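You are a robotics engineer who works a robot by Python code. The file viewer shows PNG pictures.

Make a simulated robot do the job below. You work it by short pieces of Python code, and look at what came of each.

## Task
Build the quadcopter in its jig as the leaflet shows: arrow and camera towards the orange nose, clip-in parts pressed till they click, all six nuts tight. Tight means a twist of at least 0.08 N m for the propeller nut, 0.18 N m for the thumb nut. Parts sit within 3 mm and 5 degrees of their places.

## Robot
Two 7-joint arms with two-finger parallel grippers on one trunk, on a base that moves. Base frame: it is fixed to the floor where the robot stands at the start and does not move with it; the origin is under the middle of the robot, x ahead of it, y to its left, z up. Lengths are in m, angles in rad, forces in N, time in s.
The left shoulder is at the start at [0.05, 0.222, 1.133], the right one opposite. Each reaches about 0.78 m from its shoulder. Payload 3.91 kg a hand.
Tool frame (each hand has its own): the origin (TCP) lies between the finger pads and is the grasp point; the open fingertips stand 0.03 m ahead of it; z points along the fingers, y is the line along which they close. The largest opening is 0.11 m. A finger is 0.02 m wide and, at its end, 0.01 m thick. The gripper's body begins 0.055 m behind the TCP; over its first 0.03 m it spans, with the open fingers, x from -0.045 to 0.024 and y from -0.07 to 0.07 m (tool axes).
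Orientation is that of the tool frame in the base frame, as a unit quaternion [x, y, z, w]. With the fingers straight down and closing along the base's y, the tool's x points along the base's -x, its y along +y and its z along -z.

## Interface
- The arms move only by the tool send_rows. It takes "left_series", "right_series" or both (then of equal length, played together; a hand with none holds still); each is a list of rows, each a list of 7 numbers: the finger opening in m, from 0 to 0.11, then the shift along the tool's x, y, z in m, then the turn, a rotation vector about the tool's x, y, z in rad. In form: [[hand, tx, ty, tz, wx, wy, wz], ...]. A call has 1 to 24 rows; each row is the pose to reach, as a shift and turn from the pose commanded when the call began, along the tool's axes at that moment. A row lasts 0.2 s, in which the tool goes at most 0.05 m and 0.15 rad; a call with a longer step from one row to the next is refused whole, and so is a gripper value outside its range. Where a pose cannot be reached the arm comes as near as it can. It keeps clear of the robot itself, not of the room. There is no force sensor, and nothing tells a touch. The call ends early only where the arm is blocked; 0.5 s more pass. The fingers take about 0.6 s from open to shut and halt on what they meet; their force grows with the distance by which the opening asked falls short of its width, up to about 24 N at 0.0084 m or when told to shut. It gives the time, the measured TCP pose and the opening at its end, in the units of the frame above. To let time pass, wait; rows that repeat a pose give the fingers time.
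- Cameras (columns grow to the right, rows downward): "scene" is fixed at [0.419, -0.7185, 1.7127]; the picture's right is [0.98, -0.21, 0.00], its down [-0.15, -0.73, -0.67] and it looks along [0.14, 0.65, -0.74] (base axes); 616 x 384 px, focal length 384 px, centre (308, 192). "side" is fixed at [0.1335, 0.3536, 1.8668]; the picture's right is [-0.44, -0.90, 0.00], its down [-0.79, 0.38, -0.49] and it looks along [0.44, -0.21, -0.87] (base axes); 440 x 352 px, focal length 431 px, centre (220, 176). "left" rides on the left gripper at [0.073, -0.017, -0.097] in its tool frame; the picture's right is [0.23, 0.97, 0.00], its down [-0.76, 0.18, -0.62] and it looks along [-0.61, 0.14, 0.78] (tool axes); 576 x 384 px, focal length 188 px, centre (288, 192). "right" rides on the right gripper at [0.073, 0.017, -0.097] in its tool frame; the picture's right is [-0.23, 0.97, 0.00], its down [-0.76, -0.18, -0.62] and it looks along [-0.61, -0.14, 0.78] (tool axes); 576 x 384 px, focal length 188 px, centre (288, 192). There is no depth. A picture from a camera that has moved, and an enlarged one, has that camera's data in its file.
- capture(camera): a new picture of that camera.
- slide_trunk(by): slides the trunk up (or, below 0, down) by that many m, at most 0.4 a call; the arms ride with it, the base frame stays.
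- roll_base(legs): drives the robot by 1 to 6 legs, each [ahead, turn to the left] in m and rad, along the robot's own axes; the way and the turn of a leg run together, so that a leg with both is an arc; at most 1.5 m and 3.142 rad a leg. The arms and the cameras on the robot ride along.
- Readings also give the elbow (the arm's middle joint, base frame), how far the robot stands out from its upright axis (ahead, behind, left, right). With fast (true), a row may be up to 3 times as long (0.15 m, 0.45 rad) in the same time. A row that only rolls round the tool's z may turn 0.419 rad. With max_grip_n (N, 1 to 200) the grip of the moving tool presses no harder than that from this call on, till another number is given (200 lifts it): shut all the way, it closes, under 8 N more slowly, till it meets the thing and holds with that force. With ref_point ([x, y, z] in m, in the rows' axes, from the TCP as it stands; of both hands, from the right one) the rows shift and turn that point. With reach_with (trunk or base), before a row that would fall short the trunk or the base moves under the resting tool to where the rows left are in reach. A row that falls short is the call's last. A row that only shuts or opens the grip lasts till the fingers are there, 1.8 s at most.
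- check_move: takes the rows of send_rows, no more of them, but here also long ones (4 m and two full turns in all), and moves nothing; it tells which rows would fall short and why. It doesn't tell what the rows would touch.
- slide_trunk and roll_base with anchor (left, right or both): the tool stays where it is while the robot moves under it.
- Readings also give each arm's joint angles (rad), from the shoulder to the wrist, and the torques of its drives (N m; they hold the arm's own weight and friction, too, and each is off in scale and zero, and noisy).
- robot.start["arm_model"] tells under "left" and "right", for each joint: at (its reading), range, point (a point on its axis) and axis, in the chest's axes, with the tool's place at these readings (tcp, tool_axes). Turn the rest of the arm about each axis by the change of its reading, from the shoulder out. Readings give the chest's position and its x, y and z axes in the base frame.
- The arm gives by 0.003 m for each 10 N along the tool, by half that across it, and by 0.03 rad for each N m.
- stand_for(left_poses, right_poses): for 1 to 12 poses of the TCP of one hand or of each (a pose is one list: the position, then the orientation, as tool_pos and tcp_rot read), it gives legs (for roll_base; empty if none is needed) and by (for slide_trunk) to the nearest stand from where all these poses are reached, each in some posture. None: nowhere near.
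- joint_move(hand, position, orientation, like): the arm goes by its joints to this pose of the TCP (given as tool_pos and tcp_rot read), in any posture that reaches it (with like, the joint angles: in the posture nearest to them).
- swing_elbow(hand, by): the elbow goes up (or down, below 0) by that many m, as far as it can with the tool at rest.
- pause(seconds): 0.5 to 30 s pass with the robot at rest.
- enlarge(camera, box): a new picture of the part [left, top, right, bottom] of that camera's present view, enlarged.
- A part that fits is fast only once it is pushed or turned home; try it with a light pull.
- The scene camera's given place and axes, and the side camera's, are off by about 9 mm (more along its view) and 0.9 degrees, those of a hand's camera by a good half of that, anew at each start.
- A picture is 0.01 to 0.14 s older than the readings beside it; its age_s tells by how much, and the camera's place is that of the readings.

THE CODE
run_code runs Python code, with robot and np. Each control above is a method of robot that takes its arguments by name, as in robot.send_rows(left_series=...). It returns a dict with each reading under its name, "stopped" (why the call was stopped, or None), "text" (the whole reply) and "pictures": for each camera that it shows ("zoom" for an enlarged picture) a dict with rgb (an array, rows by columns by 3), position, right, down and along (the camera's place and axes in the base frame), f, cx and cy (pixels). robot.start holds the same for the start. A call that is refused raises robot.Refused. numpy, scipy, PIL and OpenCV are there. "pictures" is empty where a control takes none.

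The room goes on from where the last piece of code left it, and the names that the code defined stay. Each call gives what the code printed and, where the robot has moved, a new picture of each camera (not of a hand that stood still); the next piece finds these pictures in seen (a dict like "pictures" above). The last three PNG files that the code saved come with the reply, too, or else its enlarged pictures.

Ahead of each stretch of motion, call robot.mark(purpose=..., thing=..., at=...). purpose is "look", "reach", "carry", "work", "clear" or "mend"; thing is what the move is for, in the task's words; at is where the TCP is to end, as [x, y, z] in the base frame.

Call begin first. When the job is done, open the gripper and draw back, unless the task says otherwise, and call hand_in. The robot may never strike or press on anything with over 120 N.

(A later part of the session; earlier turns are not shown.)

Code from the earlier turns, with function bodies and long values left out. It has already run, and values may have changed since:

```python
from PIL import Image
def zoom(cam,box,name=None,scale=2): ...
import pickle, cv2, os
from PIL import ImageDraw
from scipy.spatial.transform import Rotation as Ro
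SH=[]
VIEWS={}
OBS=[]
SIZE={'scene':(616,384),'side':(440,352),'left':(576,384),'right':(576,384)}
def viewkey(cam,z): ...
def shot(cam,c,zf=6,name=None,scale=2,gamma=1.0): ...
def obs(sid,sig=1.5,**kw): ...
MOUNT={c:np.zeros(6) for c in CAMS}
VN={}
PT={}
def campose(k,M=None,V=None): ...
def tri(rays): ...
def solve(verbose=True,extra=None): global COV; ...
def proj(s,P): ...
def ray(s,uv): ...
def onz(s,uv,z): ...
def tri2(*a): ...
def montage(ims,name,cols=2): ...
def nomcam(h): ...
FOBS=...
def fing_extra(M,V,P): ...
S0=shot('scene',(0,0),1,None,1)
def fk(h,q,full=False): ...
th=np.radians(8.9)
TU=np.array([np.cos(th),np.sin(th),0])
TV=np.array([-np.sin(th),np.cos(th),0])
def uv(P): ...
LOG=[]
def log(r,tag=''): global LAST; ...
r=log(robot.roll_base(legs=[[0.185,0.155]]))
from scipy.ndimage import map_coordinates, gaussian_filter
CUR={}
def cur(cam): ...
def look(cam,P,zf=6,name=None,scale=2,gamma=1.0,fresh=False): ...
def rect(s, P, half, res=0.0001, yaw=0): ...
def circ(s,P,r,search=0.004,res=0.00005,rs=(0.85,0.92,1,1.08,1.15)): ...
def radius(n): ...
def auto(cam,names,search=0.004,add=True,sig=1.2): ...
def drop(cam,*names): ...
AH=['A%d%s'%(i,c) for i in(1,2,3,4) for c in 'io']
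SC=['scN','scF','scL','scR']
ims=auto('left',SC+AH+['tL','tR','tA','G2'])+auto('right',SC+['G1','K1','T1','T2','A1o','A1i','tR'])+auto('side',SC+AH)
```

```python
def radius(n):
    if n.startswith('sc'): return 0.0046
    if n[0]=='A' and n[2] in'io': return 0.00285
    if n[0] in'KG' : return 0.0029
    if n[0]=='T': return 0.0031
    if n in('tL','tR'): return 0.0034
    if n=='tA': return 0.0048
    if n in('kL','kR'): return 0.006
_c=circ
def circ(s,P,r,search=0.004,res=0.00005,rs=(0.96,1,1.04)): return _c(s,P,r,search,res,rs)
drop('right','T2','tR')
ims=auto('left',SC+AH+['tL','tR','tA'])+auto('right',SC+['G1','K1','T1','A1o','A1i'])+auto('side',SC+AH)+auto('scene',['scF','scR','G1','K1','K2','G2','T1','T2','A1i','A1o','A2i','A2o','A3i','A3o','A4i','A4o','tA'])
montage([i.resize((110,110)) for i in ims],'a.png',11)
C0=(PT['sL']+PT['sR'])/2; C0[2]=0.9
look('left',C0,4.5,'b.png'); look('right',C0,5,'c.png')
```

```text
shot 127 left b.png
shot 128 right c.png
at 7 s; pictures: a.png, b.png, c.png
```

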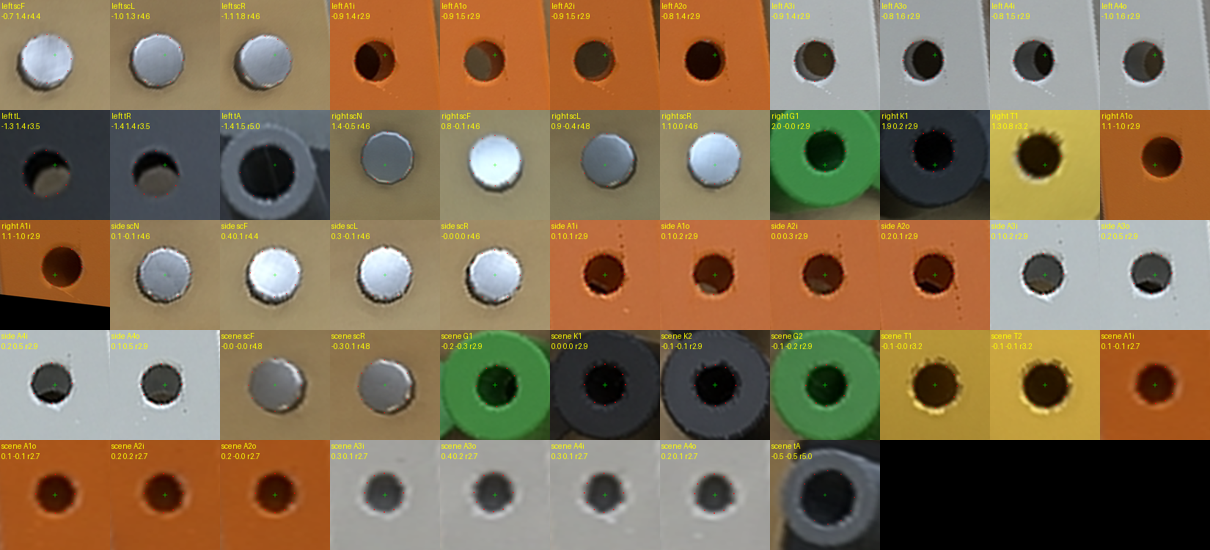

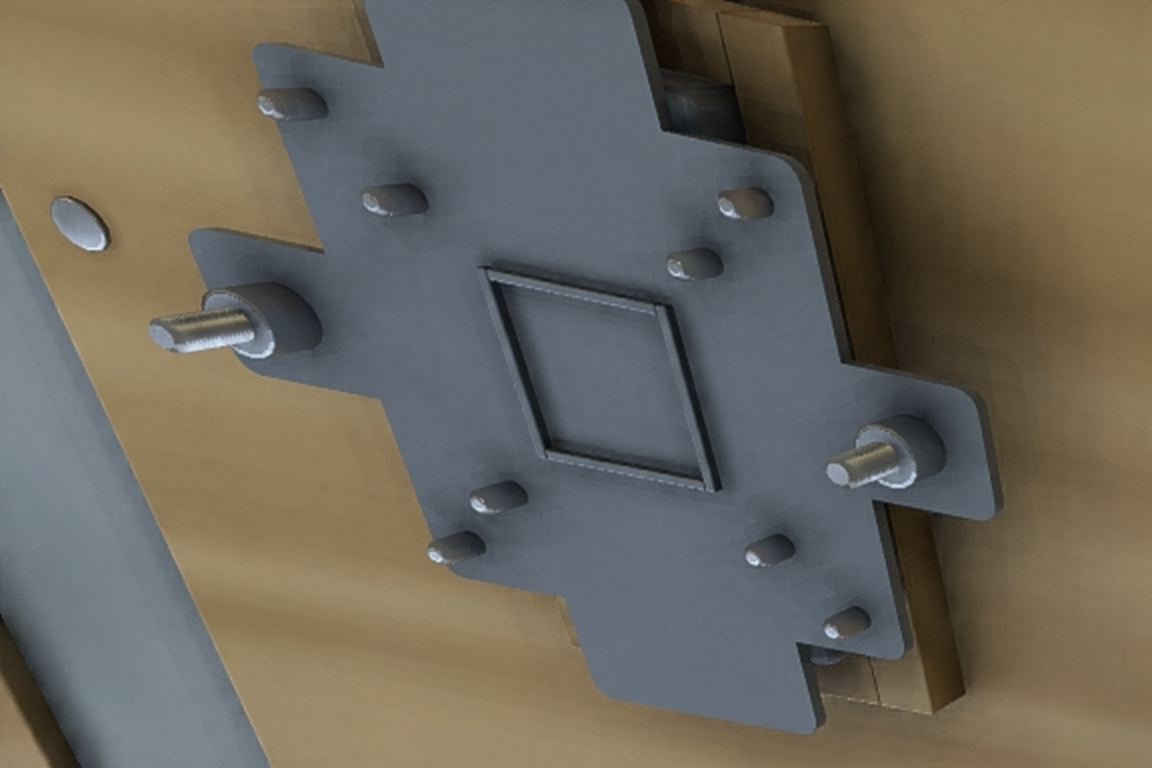

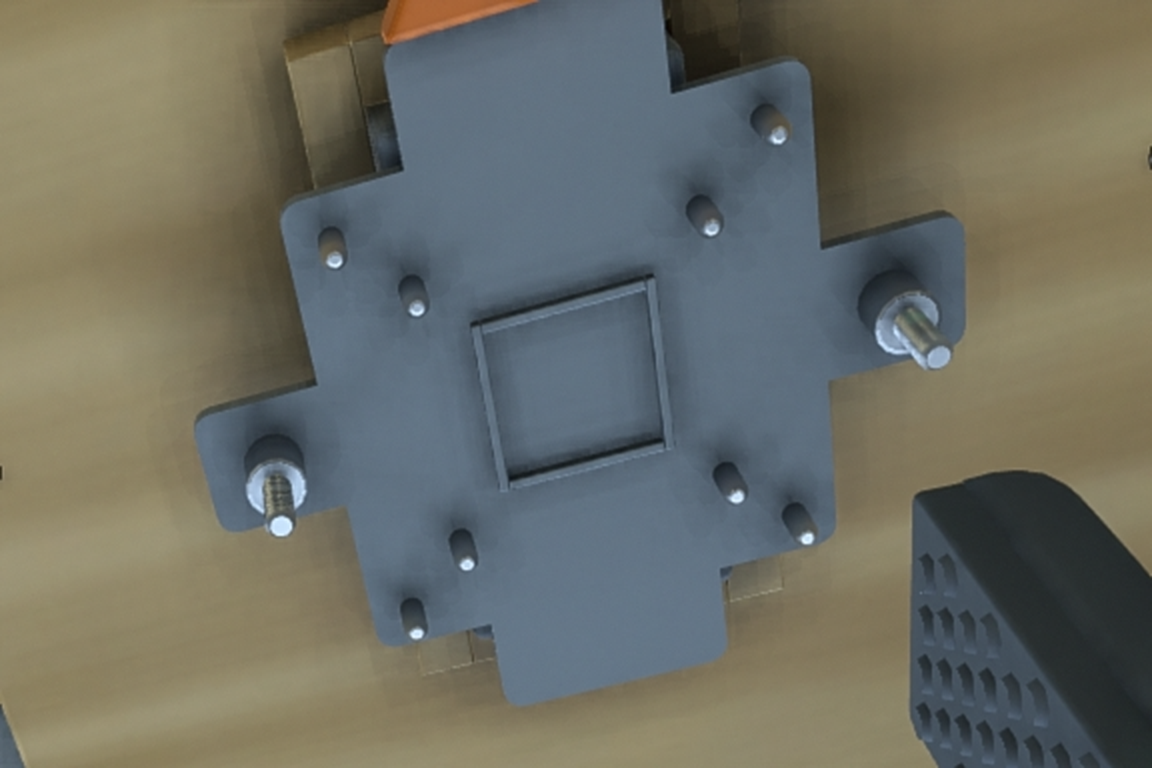

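```python
obs(127,sR=(160,335),sL=(837,474),pNRo=(263,104),pNRi=(369,202),pNLo=(725,205),pNLi=(674,267),pFRi=(477,502),pFRo=(434,553),pFLi=(752,557),pFLo=(831,630),fNR=(477,267),fNL=(664,307),fFL=(715,491),fFR=(537,456))
obs(128,sR=(281,526),sL=(938,356),pNRo=(335,260),pNRi=(417,309),pNLo=(779,135),pNLi=(712,228),pFRi=(467,564),pFRo=(416,633),pFLi=(737,495),pFLo=(807,538),fNR=(471,326),fNL=(654,277),fFL=(674,448),fFR=(502,492))
names=solve(extra=fing_extra)
for k,v in VN.items(): print(k[:12],v)
for n in names:
    if n[0] in'spf': print(n,PT[n])
def pose(r,h): return np.array(r[h+'_tool_pos']),Ro.from_quat(r[h+'_tcp_rot']).as_matrix()
def tool_from_view(k,fit=True):
    cam,p,R=VIEWS[k]; v=VN.get(k,np.zeros(6)) if fit else np.zeros(6); p=p+v[:3]; R=Ro.from_rotvec(v[3:]).as_matrix()@R
    pn,Rn=nomcam(cam); Rt=R@Rn.T; return p-Rt@pn,Rt
R0=np.diag([-1.,1,-1])
def Rz(a): return Ro.from_rotvec([0,0,a]).as_matrix()
def ang(R):
    # yaw and tilt (world rotvec) of a tool pointing down
    Q=R@R0; yaw=np.arctan2(Q[1,0]-Q[0,1],Q[0,0]+Q[1,1]); return np.r_[Ro.from_matrix(Q@Rz(-yaw)).as_rotvec()[:2],yaw]
for h in('left','right'):
    ks=[k for k in VIEWS if k.startswith(h)]
    for r,k in zip((LOG[0],LOG[2]),ks):
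        p,R=pose(r,h); print(h,'read',p,ang(R))
        p,R=tool_from_view(k,False); print('     view',p,ang(R))
        p,R=tool_from_view(k); print('     fit ',p,ang(R))
        p,R=fk(h,r[h+'_joint angles']); A=np.array(r['chest axes']).T; print('     fk  ',A@p+r['chest position'],ang(A@R))
```

```text
rms 0.560298094378347 n 241
scene [-0.0013  0.0006  0.0034 -0.0054 -0.0194 -0.0077] sd [0.0018 0.0015 0.0023 0.0012 0.0015 0.0014]
side [ 0.004   0.0028  0.0079  0.004  -0.0043  0.0018] sd [0.0014 0.0014 0.0018 0.0013 0.0014 0.0015]
left [ 0.0054 -0.0028  0.0056 -0.0001  0.0085 -0.0038] sd [0.0003 0.0003 0.0004 0.0015 0.0017 0.0016]
right [-0.0021 -0.0056 -0.0006 -0.0053  0.001   0.0035] sd [0.0003 0.0003 0.0005 0.0017 0.0017 0.0016]
  big scene batNR [ 2.8334 -0.5492]
  big right:0.3112,- camC [-0.9012 -2.1366]
  big right:0.3112,- camD [ 2.8761 -1.3162]
left:0.3315, [ 0.      0.0008 -0.0006  0.0006  0.0001  0.0007]
right:0.3112 [ 0.0002 -0.0006  0.0003 -0.0001 -0.0005  0.0003]
left:0.4456, [ 0.0008 -0.0003  0.     -0.0004 -0.0005  0.0002]
right:0.4660 [-0.001   0.0002  0.0003  0.0001  0.     -0.0007]
scL [0.5904 0.127  0.8599]
scN [ 0.4862 -0.0165  0.8599]
sL [0.6005 0.0625 0.922 ]
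sR [ 0.6193 -0.0563  0.922 ]
pNLo [0.5645 0.0361 0.904 ]
pNLi [0.5791 0.0255 0.904 ]
pFLo [0.643  0.0485 0.904 ]
pFLi [0.6323 0.0339 0.904 ]
pFRi [ 0.6408 -0.0192  0.904 ]
pFRo [ 0.6554 -0.0299  0.904 ]
pNRi [ 0.5877 -0.0277  0.904 ]
pNRo [ 0.577  -0.0424  0.904 ]
fNL [0.5901 0.0174 0.8954]
fFL [0.6245 0.0228 0.8954]
fFR [ 0.6299 -0.0112  0.8955]
fNR [ 0.5953 -0.0166  0.8954]
scR [ 0.6297 -0.1205  0.8599]
scF [0.734  0.0228 0.8599]
left read [0.4068 0.2354 1.1739] [-0.002  0.002  0.004]
     view [0.4045 0.235  1.1751] [-0.0015 -0.0002 -0.0001]
     fit  [0.4045 0.236  1.1745] [-0.001  -0.0001  0.0006]
     fk   [0.406  0.2349 1.1736] [-0.003   0.0002  0.0019]
left read [0.5179 0.289  1.2044] [-0.0021  0.0019  0.1201]
     view [0.516  0.2901 1.2048] [-0.0001  0.0011  0.1176]
     fit  [0.5168 0.2898 1.2049] [-0.0005  0.0006  0.1178]
     fk   [0.5175 0.2883 1.2035] [-0.0017  0.0018  0.119 ]
right read [ 0.385  -0.1231  1.1243] [ 0.002 -0.    -0.002]
     view [ 0.3842 -0.1218  1.1239] [-0.0002  0.     -0.0015]
     fit  [ 0.3844 -0.1225  1.1243] [-0.0003 -0.0005 -0.0012]
     fk   [ 0.3851 -0.1227  1.1242] [-0.0011  0.0011 -0.0002]
right read [ 0.5394 -0.069   1.1553] [0.     0.     0.1161]
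     view [ 0.5403 -0.0684  1.1541] [-0.0006  0.0019  0.1168]
     fit  [ 0.5393 -0.0682  1.1544] [-0.0005  0.0019  0.1161]
     fk   [ 0.5386 -0.0694  1.1544] [0.0003 0.0008 0.1161]
at 7 s; pictures: none, as the robot has not moved
```

```python
def Rt(yaw,tilt=(0,0)): return Ro.from_rotvec([tilt[0],tilt[1],0]).as_matrix()@Rz(yaw)@R0
CMD={'right':dict(p=np.array([0.5393,-0.0684,1.1545]),yaw=0.1162,tilt=np.array([-0.0003,0.001]),o=0.11),
     'left':dict(p=np.array([0.5171,0.2893,1.2044]),yaw=0.1182,tilt=np.array([-0.001,0.001]),o=0.11)}
def vec(c): return np.r_[c['p'],c['tilt'],c['yaw']]
def W(h,p=None,yaw=None,tilt=None,d=None,dyaw=0):
    c=CMD[h]; v=vec(c).copy()
    if p is not None: v[:3]=p
    if d is not None: v[:3]+=d
    if yaw is not None: v[5]=yaw
    if tilt is not None: v[3:5]=tilt
    v[5]+=dyaw
    return v
def V(p,yaw,tilt=(0,0)): return np.r_[p,tilt,yaw]
def path(v0,wps,vmax=0.045,wmax=0.14,blend=0.05,ramp=2.0,slow=None):
    P=[np.array(v0)]+[np.array(w) for w in wps]; pts=[P[0]]
    for i in range(1,len(P)-1):
        a,b,c=P[i-1],P[i],P[i+1]
        la=max(np.linalg.norm((b-a)[:3]),1e-6); lc=max(np.linalg.norm((c-b)[:3]),1e-6)
        fa=min(blend/la,0.5 if i>1 else 0.7); fc=min(blend/lc,0.5 if i<len(P)-2 else 0.7)
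        A=b+(a-b)*fa; C=b+(c-b)*fc
        pts+=list(np.linspace(pts[-1],A,40)[1:])+[(1-t)**2*A+2*t*(1-t)*b+t*t*C for t in np.linspace(0,1,30)[1:]]
    pts+=list(np.linspace(pts[-1],P[-1],60)[1:]); pts=np.array(pts); d=np.diff(pts,axis=0)
    vm=np.full(len(d),vmax); L=np.linalg.norm(d[:,:3],axis=1)
    if slow:  # (distance from the end, speed)
        rem=np.cumsum(L[::-1])[::-1]; vm=np.minimum(vm,slow[1]+np.maximum(rem-slow[0],0)*0.7)
    ds=np.maximum(L/vm,np.linalg.norm(d[:,3:],axis=1)/wmax)+1e-9
    s=np.r_[0,np.cumsum(ds)]; S=s[-1]; n=max(1,int(np.ceil(S+min(ramp,S)*0.9))); 
    tt=np.linspace(0,n,400); r=min(ramp,n/2); vel=np.minimum(1,np.minimum(tt,n-tt)/r+1e-6); cs=np.cumsum(vel); cs=(cs-cs[0])/(cs[-1]-cs[0])*S
    sk=np.interp(np.arange(1,n+1),tt,cs)
    return [np.array([np.interp(x,s,pts[:,j]) for j in range(6)]) for x in sk]
def torows(h,vs,os_):
    c=CMD[h]; R=Rt(c['yaw'],c['tilt']); out=[]
    for v,o in zip(vs,os_):
        out.append([float(o)]+[float(x) for x in R.T@(v[:3]-c['p'])]+[float(x) for x in Ro.from_matrix(R.T@Rt(v[5],v[3:5])).as_rotvec()])
    return out
def report(r,h):
    p,R=pose(r,h); a=ang(R); c=CMD[h]; e=[p-c['p']]; ea=[a]
    if h in r['pictures']:
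        k=viewkey(h,r['pictures'][h]); p2,R2=tool_from_view(k,False); e.append(p2-c['p']); ea.append(ang(R2))
    p3,R3=fk(h,r[h+'_joint angles']); A=np.array(r['chest axes']).T; e3=A@p3+r['chest position']-c['p']
    f=lambda a:np.round(1000*np.r_[a[:2]-c['tilt'],(a[2]-c['yaw']+np.pi)%(2*np.pi)-np.pi],1)
    print(h,'t',r['time_s'],'cmd',c['p'],'yaw %.3f'%c['yaw'],'open',r[h+'_opening'],'chest z',r['chest position'][2],'stopped',r['stopped'])
    print('   err mm',*[np.round(1000*x,1) for x in e],'fk',np.round(1000*e3,1),'| mrad',*[f(x) for x in ea],'fk',f(ang(A@R3)))
    print('   q',r[h+'_joint angles'],'tq',r[h+'_joint torques'])
def play(seq,tag='',quiet=False,**kw):
    # seq: hand -> (list of pose vectors, list of openings)
    n=max(len(v[0]) for v in seq.values())
    seq={h:(list(a)+[a[-1]]*(n-len(a)),list(b)+[b[-1]]*(n-len(b))) for h,(a,b) in seq.items()}
    i=0
    while i<n:
        j=min(i+24,n)
        for h in seq:   # keep each call's turn under pi
            while abs(seq[h][0][j-1][5]-CMD[h]['yaw'])>3.1 and not kw.get('_long'): j-=1
        r=robot.send_rows(**{h+'_series':torows(h,a[i:j],b[i:j]) for h,(a,b) in seq.items()},**{k:v for k,v in kw.items() if k[0]!='_'})
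        for h,(a,b) in seq.items():
            v=a[j-1]; CMD[h]=dict(p=v[:3].copy(),tilt=v[3:5].copy(),yaw=float(v[5]),o=b[j-1]); CUR.pop(h,None)
        log(r,tag); LOG[-1]['cmd']={h:vec(CMD[h]) for h in CMD}
        if r['stopped'] or 'short' in r['text']: print('!!!',r['text']); raise RuntimeError('stopped')
        i=j
    if not quiet:
        for h in seq: report(r,h)
    return r
def seg(h,wps,o=None,oat=0.0,**kw):
    vs=path(vec(CMD[h]),wps,**kw); o0=CMD[h]['o']; o=o0 if o is None else o
    return vs,[o if (i+1)/len(vs)>oat else o0 for i in range(len(vs))]
def go(h,wps,o=None,oat=0.0,grip=None,tag='',quiet=False,**kw):
    return play({h:seg(h,wps,o,oat,**kw)},tag,quiet,**({'max_grip_n':grip} if grip else {}))
def hand(h,o,grip=None,n=1,quiet=False):
    return play({h:([vec(CMD[h])]*n,[o]*n)},'hand',quiet,**({'max_grip_n':grip} if grip else {}))
def check(h,wps):
    r=robot.check_move(**{h+'_series':torows(h,wps,[CMD[h]['o']]*len(wps))}); print(r['text'])
def drone():
    global DC,DY,EX,EY,ZP
    N=['pNLo','pNLi','pFLo','pFLi','pFRi','pFRo','pNRi','pNRo','sL','sR']
    M=np.array([[sx*r*.70711,sy*r*.70711] for sx,sy,r in[(-1,1,.056),(-1,1,.038),(1,1,.056),(1,1,.038),(1,-1,.038),(1,-1,.056),(-1,-1,.038),(-1,-1,.056)]]+[[0,.06],[0,-.06]])
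    P=np.array([PT[n][:2] for n in N]); DC=np.r_[P.mean(0),0]; Q=P-DC[:2]
    DY=np.arctan2((M[:,0]*Q[:,1]-M[:,1]*Q[:,0]).sum(),(M*Q).sum()); EX=Rz(DY)[:,0]; EY=Rz(DY)[:,1]
    ZP=PT['pNLo'][2]-0.0107
    print('drone',DC,np.degrees(DY),'scale',np.sqrt((Q**2).sum()/(M**2).sum()),'ZP',ZP)
def D(x,y,z): return DC+x*EX+y*EY+np.array([0,0,z])
drone()
print('plate',tri2((127,(324,253)),(128,(317,385)),(0,(673,518))),tri2((127,(840,362)),(128,(821,249)),(0,(522,237))))
print('frame inner',[ (onz(SH[128],u,PT['fNL'][2])-DC)@np.stack([EX,EY],1) for u in[(482,332),(646,288),(663,440),(510,480)]])
zf=PT['arT'][2]; c=np.array([onz(SH[25],u,zf) for u in[(446,437),(604,427),(636,587),(471,600)]]); FC=c.mean(0); print(c,FC)
e=(c[0]+c[1]-c[2]-c[3]); e2=(c[1]+c[2]-c[0]-c[3]); FCa=(np.arctan2(e[1],e[0])+np.arctan2(e2[1],e2[0])+np.pi/2)/2; print(np.degrees(FCa))
print('FC bottom',tri2((25,(442,461)),(14,(889,391))))
yF=FCa-np.pi
check('right',[V([FC[0],FC[1],0.97],yF),V([FC[0],FC[1],0.888],yF),V([FC[0],FC[1],0.99],yF),V(D(0,0,0.99),DY),V(D(0,0,0.92),DY)])
```

```text
drone [0.61   0.0031 0.    ] 9.028487396788968 scale 1.0023222375134802 ZP 0.8932522588862128
plate (array([ 0.6046, -0.0465,  0.8929]), array([0.8, 0.7, 1.1])) (array([0.5893, 0.0487, 0.8932]), array([0.3, 0.1, 0.2]))
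frame inner [array([-0.0158, -0.0155]), array([-0.0158,  0.0156]), array([0.0154, 0.0154]), array([ 0.0155, -0.0151])]
[[ 0.6129 -0.4068  0.8656]
 [ 0.6422 -0.4107  0.8656]
 [ 0.6384 -0.4401  0.8656]
 [ 0.6084 -0.4365  0.8656]] [ 0.6255 -0.4235  0.8656]
82.48621933078407
FC bottom (array([ 0.6131, -0.4072,  0.8548]), array([0.7, 0.7]))
every row is in reach
at 7 s; pictures: scene, side
```

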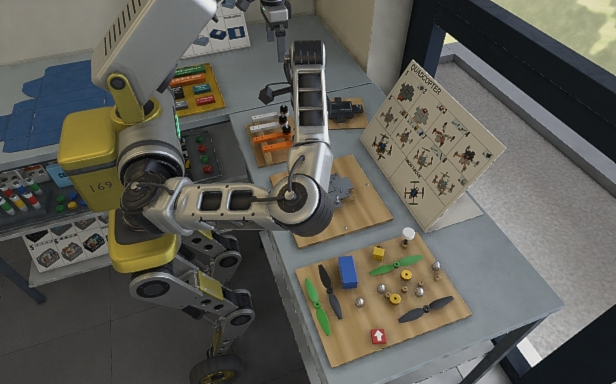

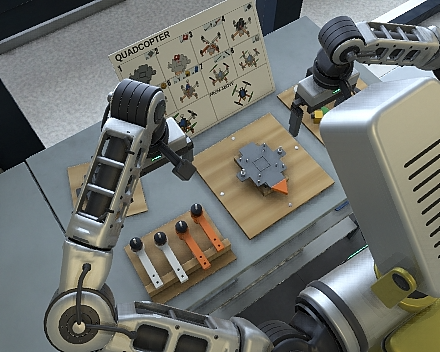

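```python
def extra(M,V_,P):
    r=list(fing_extra(M,V_,P))
    for a,b,L in[('scL','scR',.25),('scN','scF',.25),('sL','sR',.12),('tL','tR',.12),('pNLo','pFRo',.112),('pNRo','pFLo',.112),('g1','g4',.135)]:
        if a in P and b in P: r.append((np.linalg.norm(P[a]-P[b])-L)/0.0002)
    return np.array(r)
solve(False,extra); drone()
def fcpose():
    zf=PT['arT'][2]; return np.array([onz(SH[25],u,zf) for u in[(446,437),(604,427),(636,587),(471,600)]]).mean(0)
FC=fcpose(); print(FC)
robot.mark(purpose='reach',thing='red controller with the arrow',at=[FC[0],FC[1],0.889])
r=go('right',[V([FC[0],FC[1],1.0],yF),V([FC[0],FC[1],0.922],yF)],o=0.048,oat=0.3,blend=0.06)
```

```text
drone [0.6093 0.0033 0.    ] 9.027436412687806 scale 0.9998745124551764 ZP 0.8941169109374213
[ 0.6248 -0.4223  0.8666]
right t 10.4 cmd [ 0.6248 -0.4223  0.922 ] yaw -1.702 open 0.0476 chest z 1.1646 stopped None
   err mm [-0.5 -1.3  0. ] fk [-0.6 -2.4  0.5] | mrad [ 0.2  2.8 -0.5] fk [-2.1  1.6  0.2]
   q [1.538, 1.316, -1.702, 1.457, -1.562, 1.41, -1.182] tq [9.79, -0.17, 7.66, -1.88, -0.23, 0.05, 0.16]
at 10 s; pictures: scene, right, side
```

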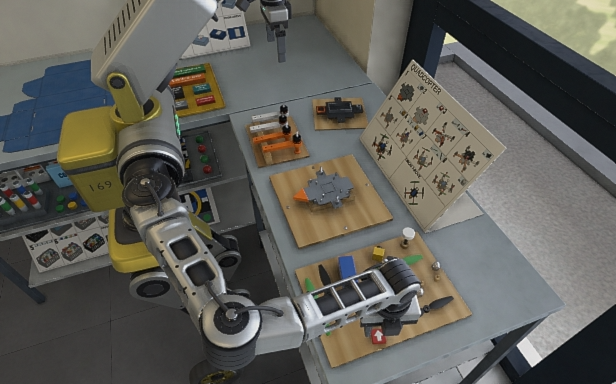

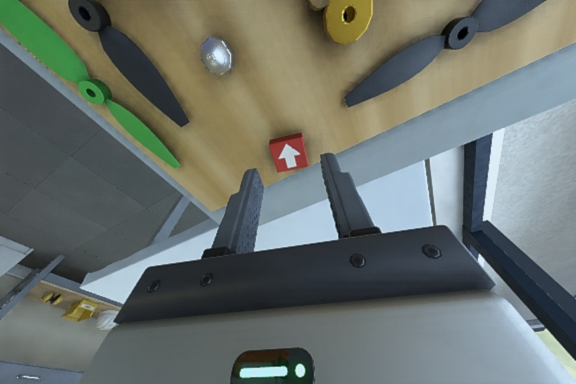

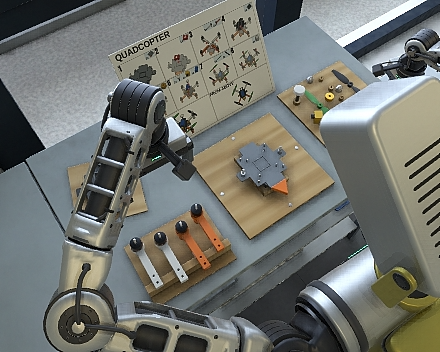

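```python
ims=auto('right',['G1','K1','K2','T1'])+auto('scene',SC)
montage(ims,'a.png',8)
look('right',FC+[0,0,0.01],4,'b.png',gamma=0.8)
```

```text
shot 139 right b.png
at 10 s; pictures: a.png, b.png
```

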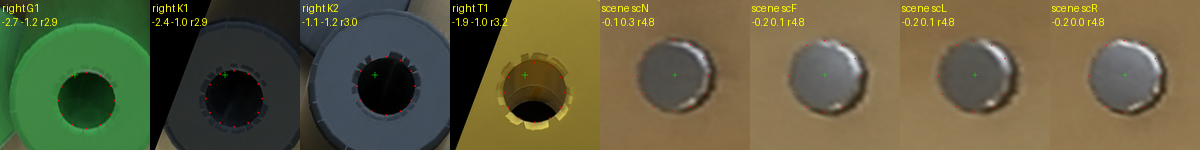

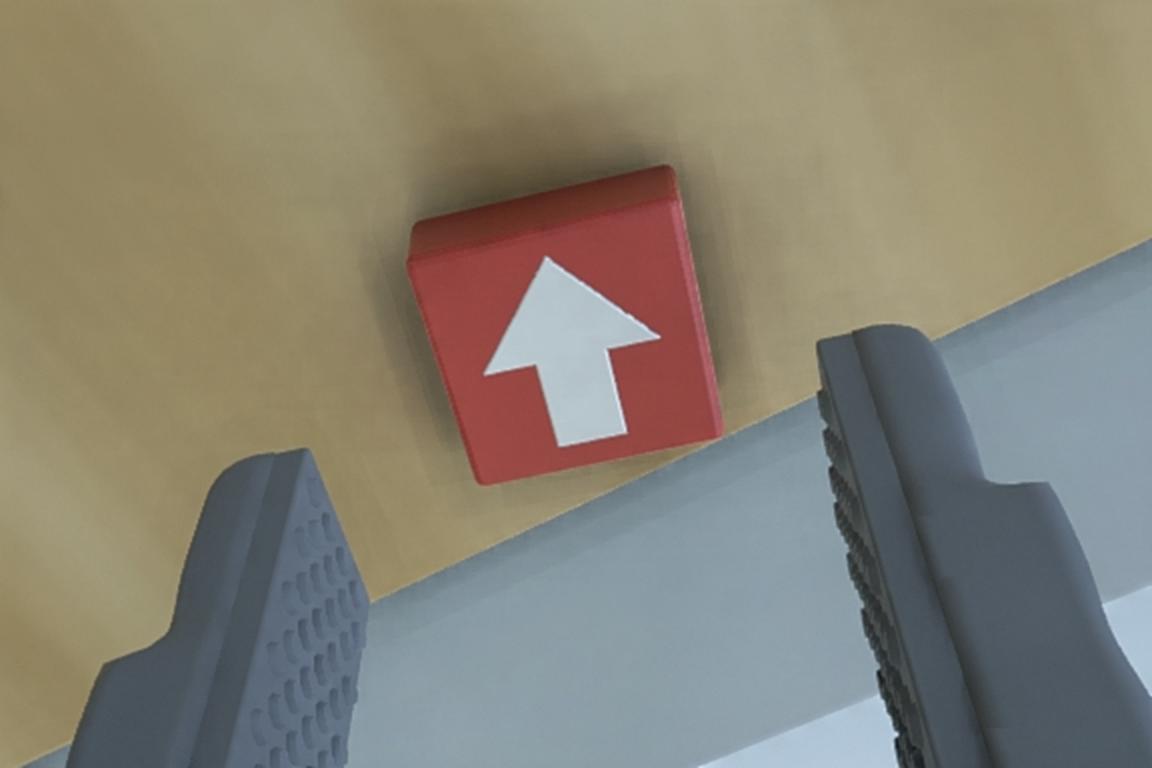

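```python
obs(139,arT=(547,256),arN=(483,376),arF=(661,338),arS1=(559,447),arS2=(627,433))
FOBS2={h:[(sid,uv_,(sx*0.0095,sy*0.055,0.03)) for sid,uv_,(sx,sy) in FOBS[h]] for h in FOBS}
FOBS2['right']+=[(139,(307,447),(0.0095,-0.024,0.03)),(139,(370,601),(-0.0095,-0.024,0.03)),(139,(816,341),(0.0095,0.024,0.03))]
def fing_extra(M,V_,P):
    r=[]
    for h in FOBS2:
        pn,Rn=nomcam(h); x=M[h]; p=pn+Rn@x[:3]; R=Rn@Ro.from_rotvec(x[3:6]).as_matrix()
        for sid,u,X in FOBS2[h]:
            s=SH[sid]; q=(np.array(X)-p)@R
            r+=[(q[0]/q[2]*s['f']+s['cx']-.5-u[0])/3,(q[1]/q[2]*s['f']+s['cy']-.5-u[1])/3]
    return np.array(r)
PRI={}
def addpri(k,r):
    h=VIEWS[k][0]; p,R=pose(r,h); pn,Rn=nomcam(h); _,pc,Rc=VIEWS[k]
    PRI[k]=np.r_[p+R@pn-pc,Ro.from_matrix(R@Rn@Rc.T).as_rotvec()]
for h in('left','right'):
    ks=[k for k in VIEWS if k.startswith(h)]
    for r,k in zip((LOG[0],LOG[2],LOG[3]),ks): addpri(k,r)
_extra0=extra
def extra(M,V_,P):
    r=list(_extra0(M,V_,P))
    for k in V_:
        if k in PRI: r+=list((V_[k]-PRI[k])/np.array([.0008]*3+[.002]*3))
    return np.array(r)
def cur(cam):
    s=shot(cam,(0,0),1,None,1); CUR[cam]=s
    if cam in('left','right') and s['view'] not in PRI: addpri(s['view'],LAST)
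    return s
def where(h):
    k=CUR[h]['view']; p,R=tool_from_view(k); c=CMD[h]; a=ang(R)
    e=np.r_[p-c['p'],a[:2]-c['tilt'],(a[2]-c['yaw']+np.pi)%(2*np.pi)-np.pi]
    print(h,'true',p,'true-cmd mm/mrad',np.round(1000*e,1)); return e
solve(True,extra); drone(); FC=fcpose(); print(FC); print(fing_extra(MOUNT,0,0)*3)
where('right'); print(PRI.values())
c=np.array([onz(SH[139],u,PT['arT'][2]-0.0003) for u in[(406,262),(680,193),(724,436),(480,487)]]); print(c,c.mean(0))
print('bottom',tri2((25,(442,461)),(14,(889,391)),(139,(413,223))))
```

```text
rms 0.5613750300047939 n 250
scene [-0.0032 -0.0001  0.0051 -0.006  -0.0179 -0.0057] sd [0.0013 0.0012 0.0008 0.0011 0.0012 0.001 ]
side [ 0.0026  0.0022  0.0101  0.0039 -0.002   0.0036] sd [0.0011 0.0012 0.0008 0.0012 0.001  0.0011]
left [ 0.0057 -0.0028  0.0056 -0.0003  0.0062 -0.0015] sd [0.0003 0.0003 0.0004 0.0014 0.0013 0.0012]
right [-0.0016 -0.0055 -0.0005 -0.0047 -0.0015  0.0046] sd [0.0002 0.0002 0.0004 0.0013 0.0012 0.0012]
  big scene batNR [ 2.8441 -0.4899]
  big right:0.3112,- camC [-0.9434 -2.0607]
  big right:0.3112,- camD [ 2.8345 -1.2604]
drone [0.6094 0.0024 0.    ] 8.886615893475367 scale 0.999890183967156 ZP 0.8941222933229617
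[ 0.6237 -0.4233  0.867 ]
[-0.9291  0.2352 -0.1896  0.0713  1.373   0.0483  2.1215 -0.5662  0.8123  0.8116  0.4469  1.0161 -2.4797 -1.2792 -2.1216  0.4047  4.8245  0.5732  2.8659
 -0.3457 -5.8885  0.9104]
right true [ 0.6247 -0.423   0.9224] true-cmd mm/mrad [-0.1 -0.7  0.4 -0.7  2.6  0.7]
dict_values([array([ 0.0026,  0.0001, -0.001 , -0.0005,  0.0022,  0.0041]), array([ 0.002 , -0.0011, -0.0003, -0.002 ,  0.0008,  0.0025]), array([ 0.0008, -0.0014,  0.0004,  0.0022, -0.    , -0.0005]), array([-0.0011, -0.0006,  0.0011,  0.0006, -0.0019, -0.0007]), array([ 0.0005, -0.0007, -0.0009,  0.0023, -0.0001, -0.0025])])
[[ 0.6116 -0.4065  0.8667]
 [ 0.6411 -0.4096  0.8667]
 [ 0.6369 -0.4391  0.8667]
 [ 0.6079 -0.4355  0.8667]] [ 0.6244 -0.4227  0.8667]
bottom (array([ 0.6114, -0.4068,  0.8561]), array([0.9, 1. , 1.6]))
at 10 s; pictures: none, as the robot has not moved
```

```python
FP=dict(a=0.0096,d=0.0006,z=0.03)
def fing_extra(M,V_,P):
    r=[]
    for h in FOBS2:
        pn,Rn=nomcam(h); x=M[h]; p=pn+Rn@x[:3]; R=Rn@Ro.from_rotvec(x[3:6]).as_matrix()
        for sid,u,X in FOBS2[h]:
            s=SH[sid]; q=(np.array([np.sign(X[0])*FP['a'],X[1]+np.sign(X[1])*FP['d'],FP['z']])-p)@R
            r+=[(q[0]/q[2]*s['f']+s['cx']-.5-u[0])/3,(q[1]/q[2]*s['f']+s['cy']-.5-u[1])/3]
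    return np.array(r)
for d,a in((0.0006,0.0096),(0.0009,0.0097)):
    FP.update(d=d,a=a); solve(False,extra); print(d,np.round(fing_extra(MOUNT,0,0)*3,1),MOUNT['left'],MOUNT['right']); drone(); FC=fcpose(); print(FC); where('right')
    print([np.round(v[:3]*1000,1) for v in VN.values()])
```

```text
0.0006 [-0.9 -0.1 -0.3 -0.3  0.9  0.4  1.6 -0.3  1.   0.2  0.5  0.5 -1.7 -1.2 -1.6  0.4  2.1  0.7  0.1 -0.3 -1.3 -0.1] [ 0.0057 -0.0026  0.004  -0.0004  0.0069 -0.0022] [-0.0018 -0.0054 -0.002  -0.0049 -0.0006  0.0039]
drone [0.6088 0.0027 0.    ] 8.953260209524531 scale 0.9997968952002703 ZP 0.8955271108248685
[ 0.6236 -0.4229  0.8683]
right true [ 0.6244 -0.4234  0.9224] true-cmd mm/mrad [-0.4 -1.   0.4 -0.9  2.8  0.8]
[array([ 0.9,  0.4, -0.7]), array([ 0.4, -0.9,  0.7]), array([ 1.4, -0.9, -0.2]), array([-1.1, -0.1,  0.5]), array([ 0.5, -0.3, -0.5])]
0.0009 [-0.8 -0.6 -0.3 -0.1  0.7  0.4  1.1  0.1  1.  -0.3  0.7  0.5 -1.5 -1.4 -1.5  0.9  0.6  0.4 -1.1  0.2  0.7 -0.9] [ 0.0057 -0.0025  0.0032 -0.0005  0.0073 -0.0026] [-0.0019 -0.0053 -0.0029 -0.0051 -0.0001  0.0035]
drone [0.6085 0.0029 0.    ] 8.98945308477042 scale 0.9997466760662513 ZP 0.8962700792071393
[ 0.6236 -0.4227  0.869 ]
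right true [ 0.6242 -0.4236  0.9225] true-cmd mm/mrad [-0.6 -1.2  0.5 -1.1  3.   0.8]
[array([ 0.9,  0.4, -0.7]), array([ 0.6, -0.9,  0.6]), array([ 1.4, -0.7, -0.2]), array([-1. , -0. ,  0.5]), array([ 0.3, -0.5, -0.5])]
at 10 s; pictures: none, as the robot has not moved
```

```python
FP.update(d=0.0007,a=0.0096); solve(False,extra); drone(); FC=fcpose(); print(FC)
r=go('right',[V([0.6242,-0.4218,0.8914],yF,(0,-0.001))],vmax=0.02,quiet=True)
r=hand('right',0.0,grip=200)
look('right',FC,4,'a.png',gamma=0.8)
```

```text
drone [0.6087 0.0027 0.    ] 8.963895801026197 scale 0.9997812475203863 ZP 0.8957625185954313
[ 0.6236 -0.4228  0.8686]
right t 12.2 cmd [ 0.6242 -0.4218  0.8914] yaw -1.702 open 0.0292 chest z 1.1613 stopped None
   err mm [-0.7 -0.5  0.9] fk [ 0.  -0.6  0.2] | mrad [0.2 3.8 1. ] fk [-1.4  1.6  2.3]
   q [1.566, 1.293, -1.831, 1.44, -1.538, 1.309, -1.182] tq [9.67, -0.77, 7.65, -2.25, -0.17, 0.03, 0.17]
shot 141 right a.png
at 12 s; pictures: scene, right, side, a.png
```

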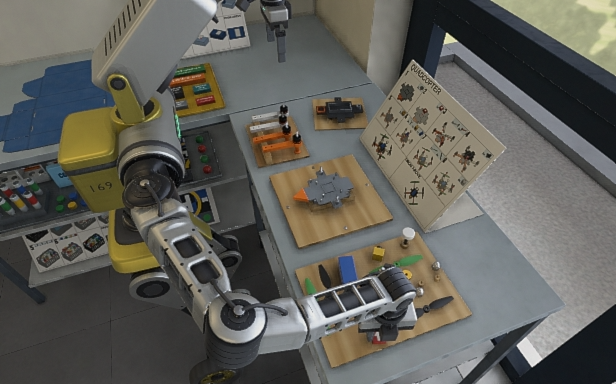

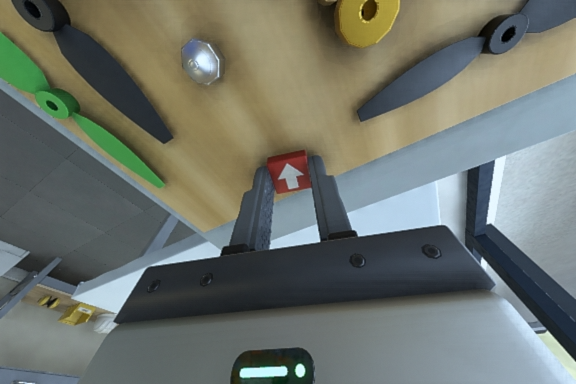

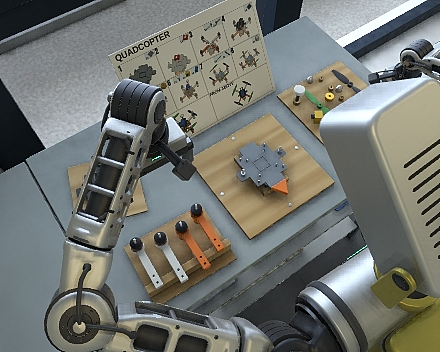

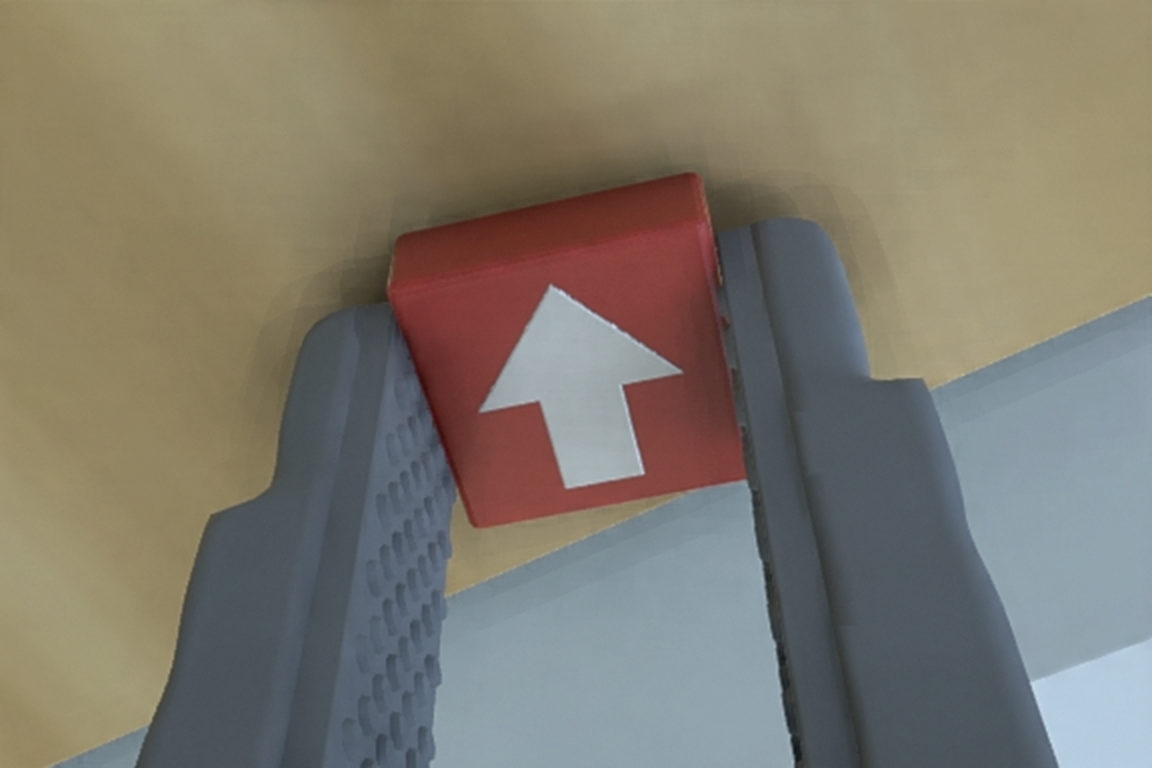

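```python
robot.mark(purpose='carry',thing='red controller with the arrow',at=list(D(0,0,ZP+0.034)))
r=go('right',[W('right',d=[0,0,0.11]),V(D(0,0,1.0),DY,(0,-0.001)),V(D(0,0,ZP+0.034+0.009),DY,(0,-0.001))],blend=0.05,slow=(0.01,0.015))
ims=auto('right',SC)
if ims: montage(ims,'a.png',8)
look('right',D(0,0,ZP),2.2,'b.png',gamma=0.8)
```

```text
right t 16.4 cmd [0.6087 0.0027 0.9388] yaw 0.156 open 0.0292 chest z 1.1668 stopped None
   err mm [ 0.6 -1.   0.5] fk [ 0.1 -1.   1.3] | mrad [ 4.6 -6.7 -2.3] fk [ 4.6 -5.9 -1.3]
   q [1.578, 0.391, -1.7, 1.567, -1.569, 1.438, -2.004] tq [14.27, -0.42, 8.07, -1.74, -0.1, 0.04, 0.1]
shot 146 right b.png
at 16 s; pictures: scene, right, side, a.png, b.png
```

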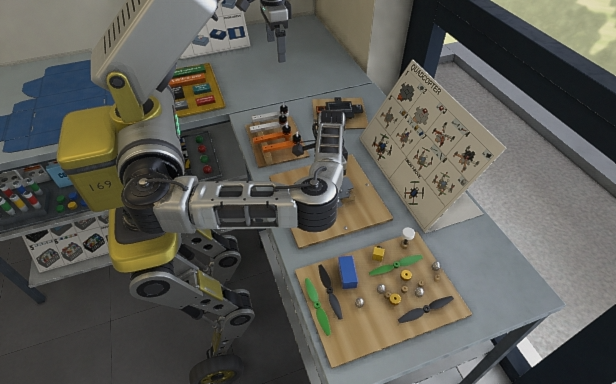

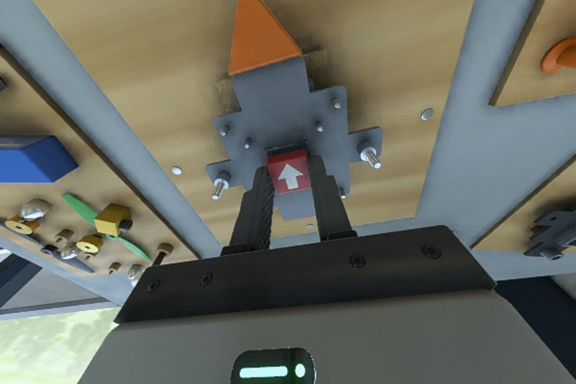

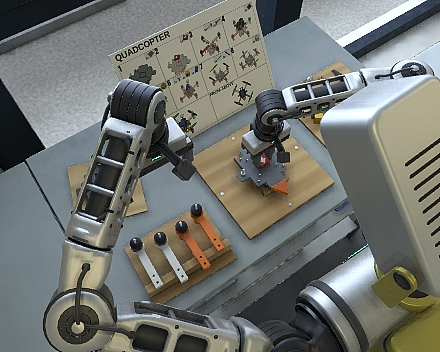

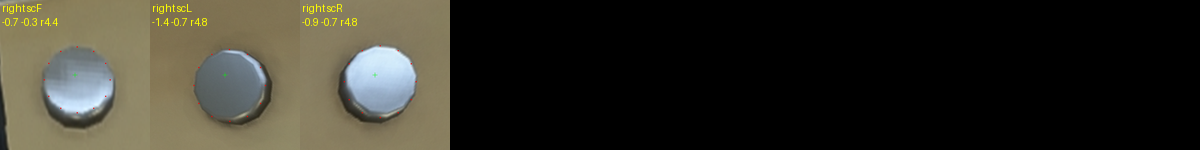

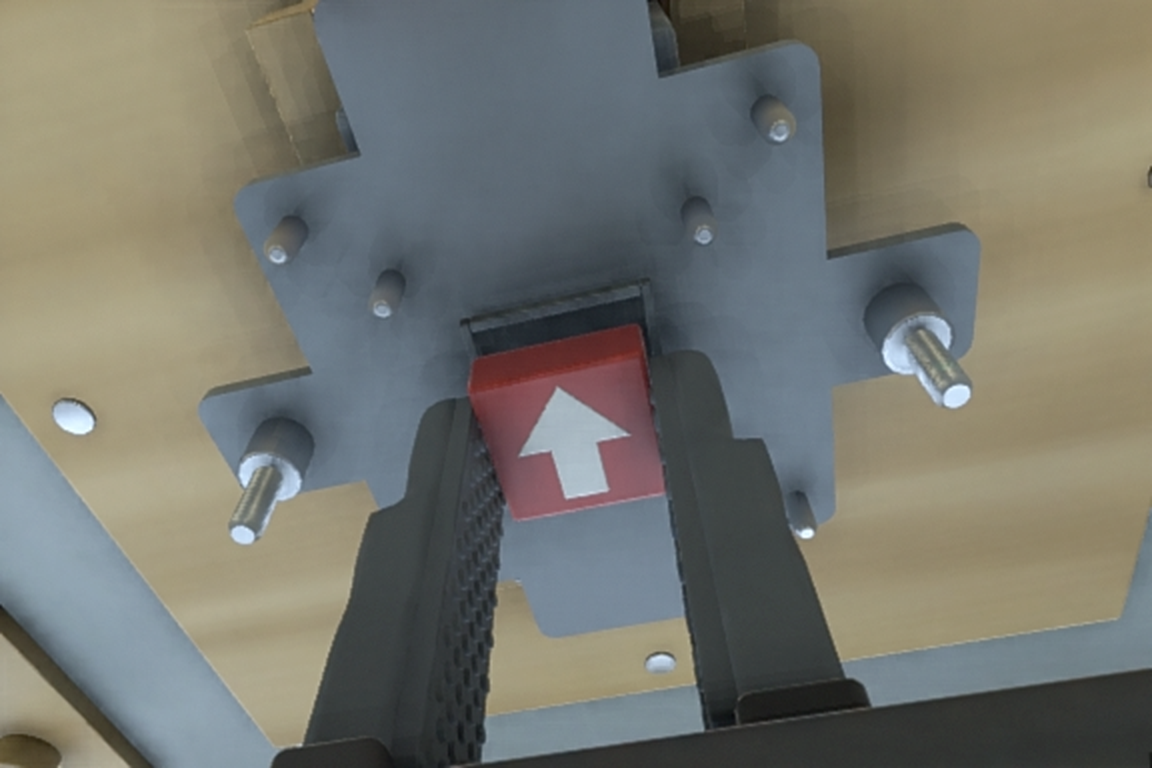

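```python
obs(146,sR=(242,534),sL=(957,396),pNRo=(277,255),pNRi=(382,310),pNLo=(779,130),pNLi=(703,235),pFLo=(807,533),fNR=(459,323),fNL=(651,280),
    h1T=(558,386),h1N=(518,456),h1F=(630,435),h1S1=(566,499),h1S2=(609,490))
look('side',D(0,0,0.915),6,'a.png',2.5); look('left',D(0,0,0.915),6,'b.png',gamma=0.8)
```

```text
shot 147 side a.png
shot 148 left b.png
at 16 s; pictures: a.png, b.png
```

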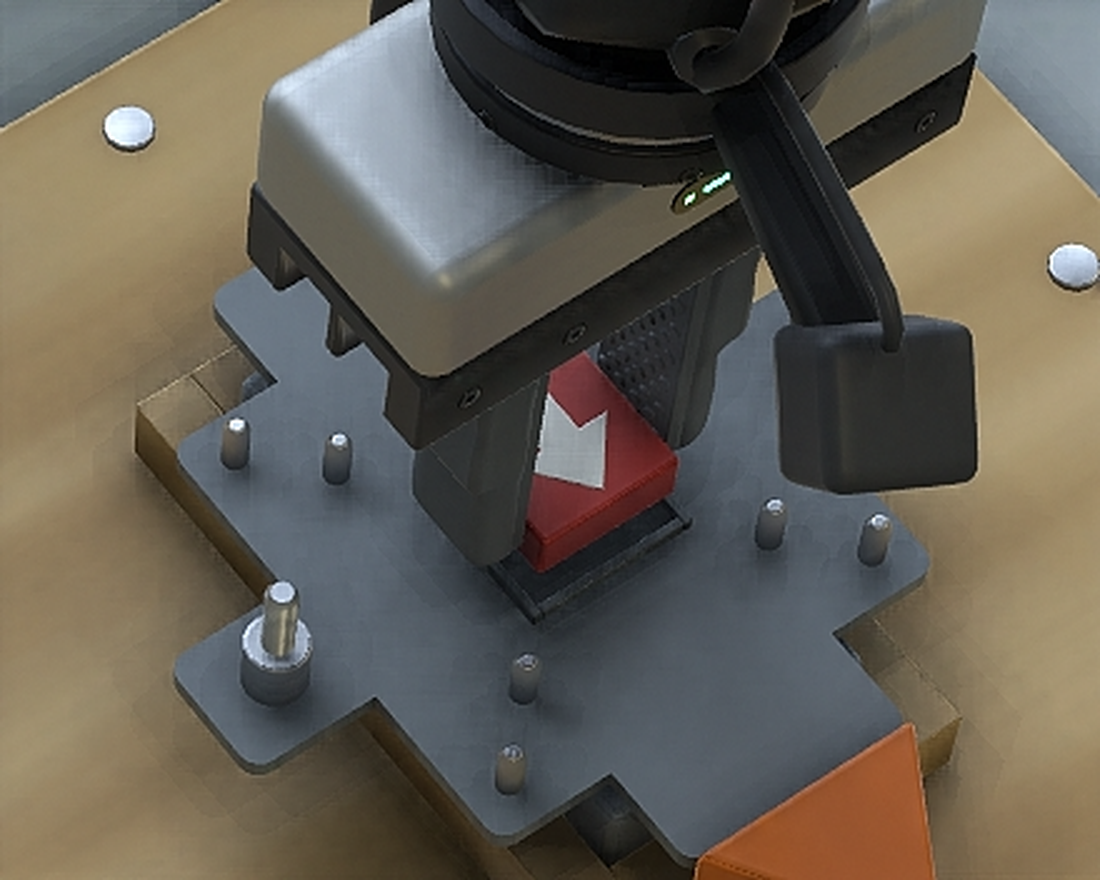

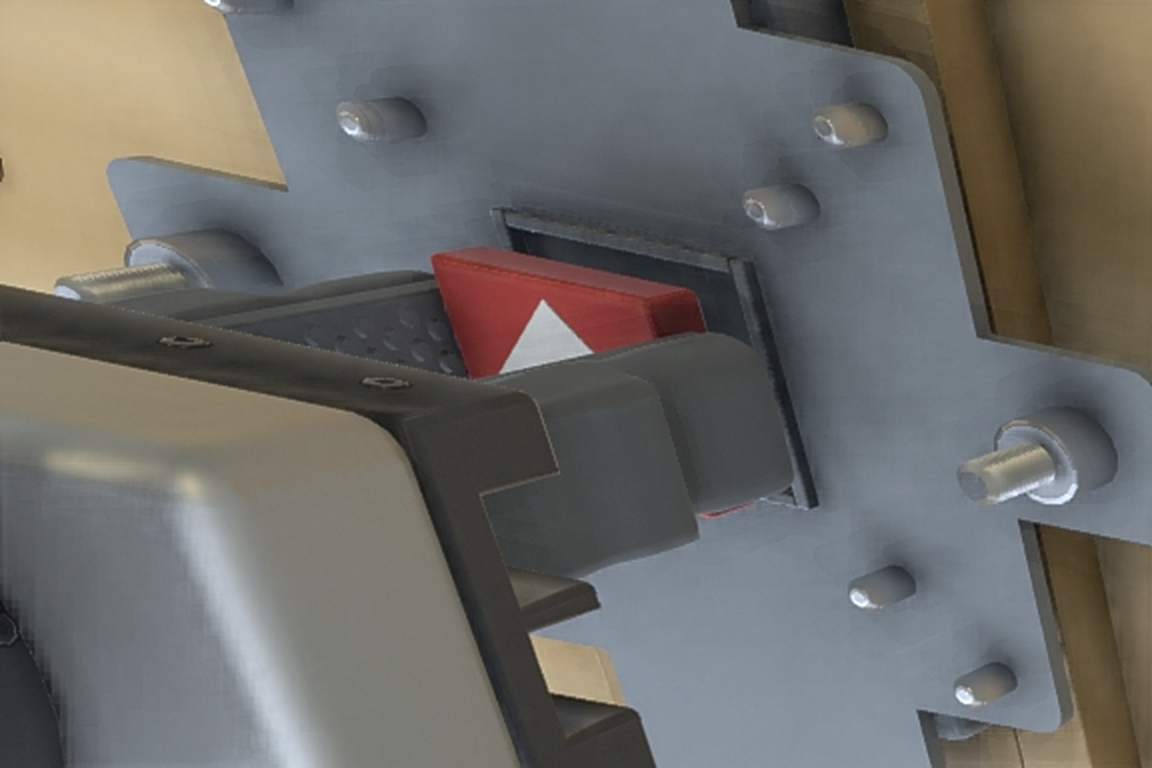

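```python
obs(147,h1T=(603,490),h1N=(607,410)); obs(148,h1T=(542,299))
solve(False,extra); drone(); where('right')
def inD(P): P=np.array(P); return np.round(1000*np.array([(P-DC)@EX,(P-DC)@EY,P[2]-ZP]),2)
print('tip',inD(PT['h1T']),inD(PT['h1N']))
z=PT['h1T'][2]
for u in[(558,386),(518,456),(630,435),(566,499),(609,490)]: print(inD(onz(SH[146],u,z)))
FC=fcpose(); a=Rz(-FCa)
for n in['arT','arN','arF','arS1','arS2']: print(n,np.round(1000*a@(PT[n]-FC),2))
print('corners',inD(tri2((146,(469,392)),(147,(679,455)),(148,(431,256)))[0]),inD(tri2((146,(644,354)),(147,(544,542)),(148,(647,302)))[0]))
print('bottom',inD(tri2((146,(472,359)),(147,(675,490)),(148,(478,246)))[0]),inD(tri2((146,(639,323)),(147,(541,574)),(148,(696,290)))[0]))
for n in['fNL','fNR','fFL','fFR']: print(n,inD(PT[n]))
```

```text
drone [0.6084 0.0027 0.    ] 8.987291307386803 scale 0.9995989179827048 ZP 0.8956795792322989
right true [0.609  0.002  0.9391] true-cmd mm/mrad [ 0.3 -0.7  0.3  3.9 -6.2  0.3]
tip [-11.22  -0.5   19.9 ] [  0.74 -10.62  20.39]
[-11.05  -0.56  19.9 ]
[  1.   -10.68  19.9 ]
[ 1.29  9.23 19.9 ]
[12.35 -4.69 19.9 ]
[12.17  3.36 19.9 ]
arT [12.45 -0.45  0.  ]
arN [ 0.21  9.85 -0.01]
arF [  0.12 -10.37  -0.  ]
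arS1 [-10.81   3.75  -0.02]
arS2 [-10.76  -4.41   0.  ]
corners [-13.28 -15.34  19.18] [-13.72  14.23  19.86]
bottom [-13.8  -15.39   9.18] [-13.93  14.22   9.28]
fNL [-17.4   17.31   2.25]
fNR [-17.53 -17.14   2.22]
fFL [17.43 17.16  2.21]
fFR [ 17.43 -17.18   2.3 ]
at 16 s; pictures: none, as the robot has not moved
```

```python
r=go('right',[W('right',d=-0.00115*EX+0.00055*EY+[0,0,-0.006])],vmax=0.006)
look('right',D(0,0,ZP),2.2,'b.png',gamma=0.8)
look('side',D(0,0,0.905),6,'a.png',2.5)
```

```text
right t 17.3 cmd [0.6075 0.0031 0.9328] yaw 0.156 open 0.0292 chest z 1.1668 stopped None
   err mm [0.3 0.5 0.7] fk [-0.5 -1.1  0.7] | mrad [ 2.6 -6.8 -2.3] fk [ 2.9 -3.8 -0.1]
   q [1.567, 0.389, -1.707, 1.569, -1.578, 1.429, -2.0] tq [13.43, -0.45, 7.74, -2.32, -0.07, -0.01, 0.11]
shot 150 right b.png
shot 151 side a.png
at 17 s; pictures: scene, right, side, b.png, a.png
```

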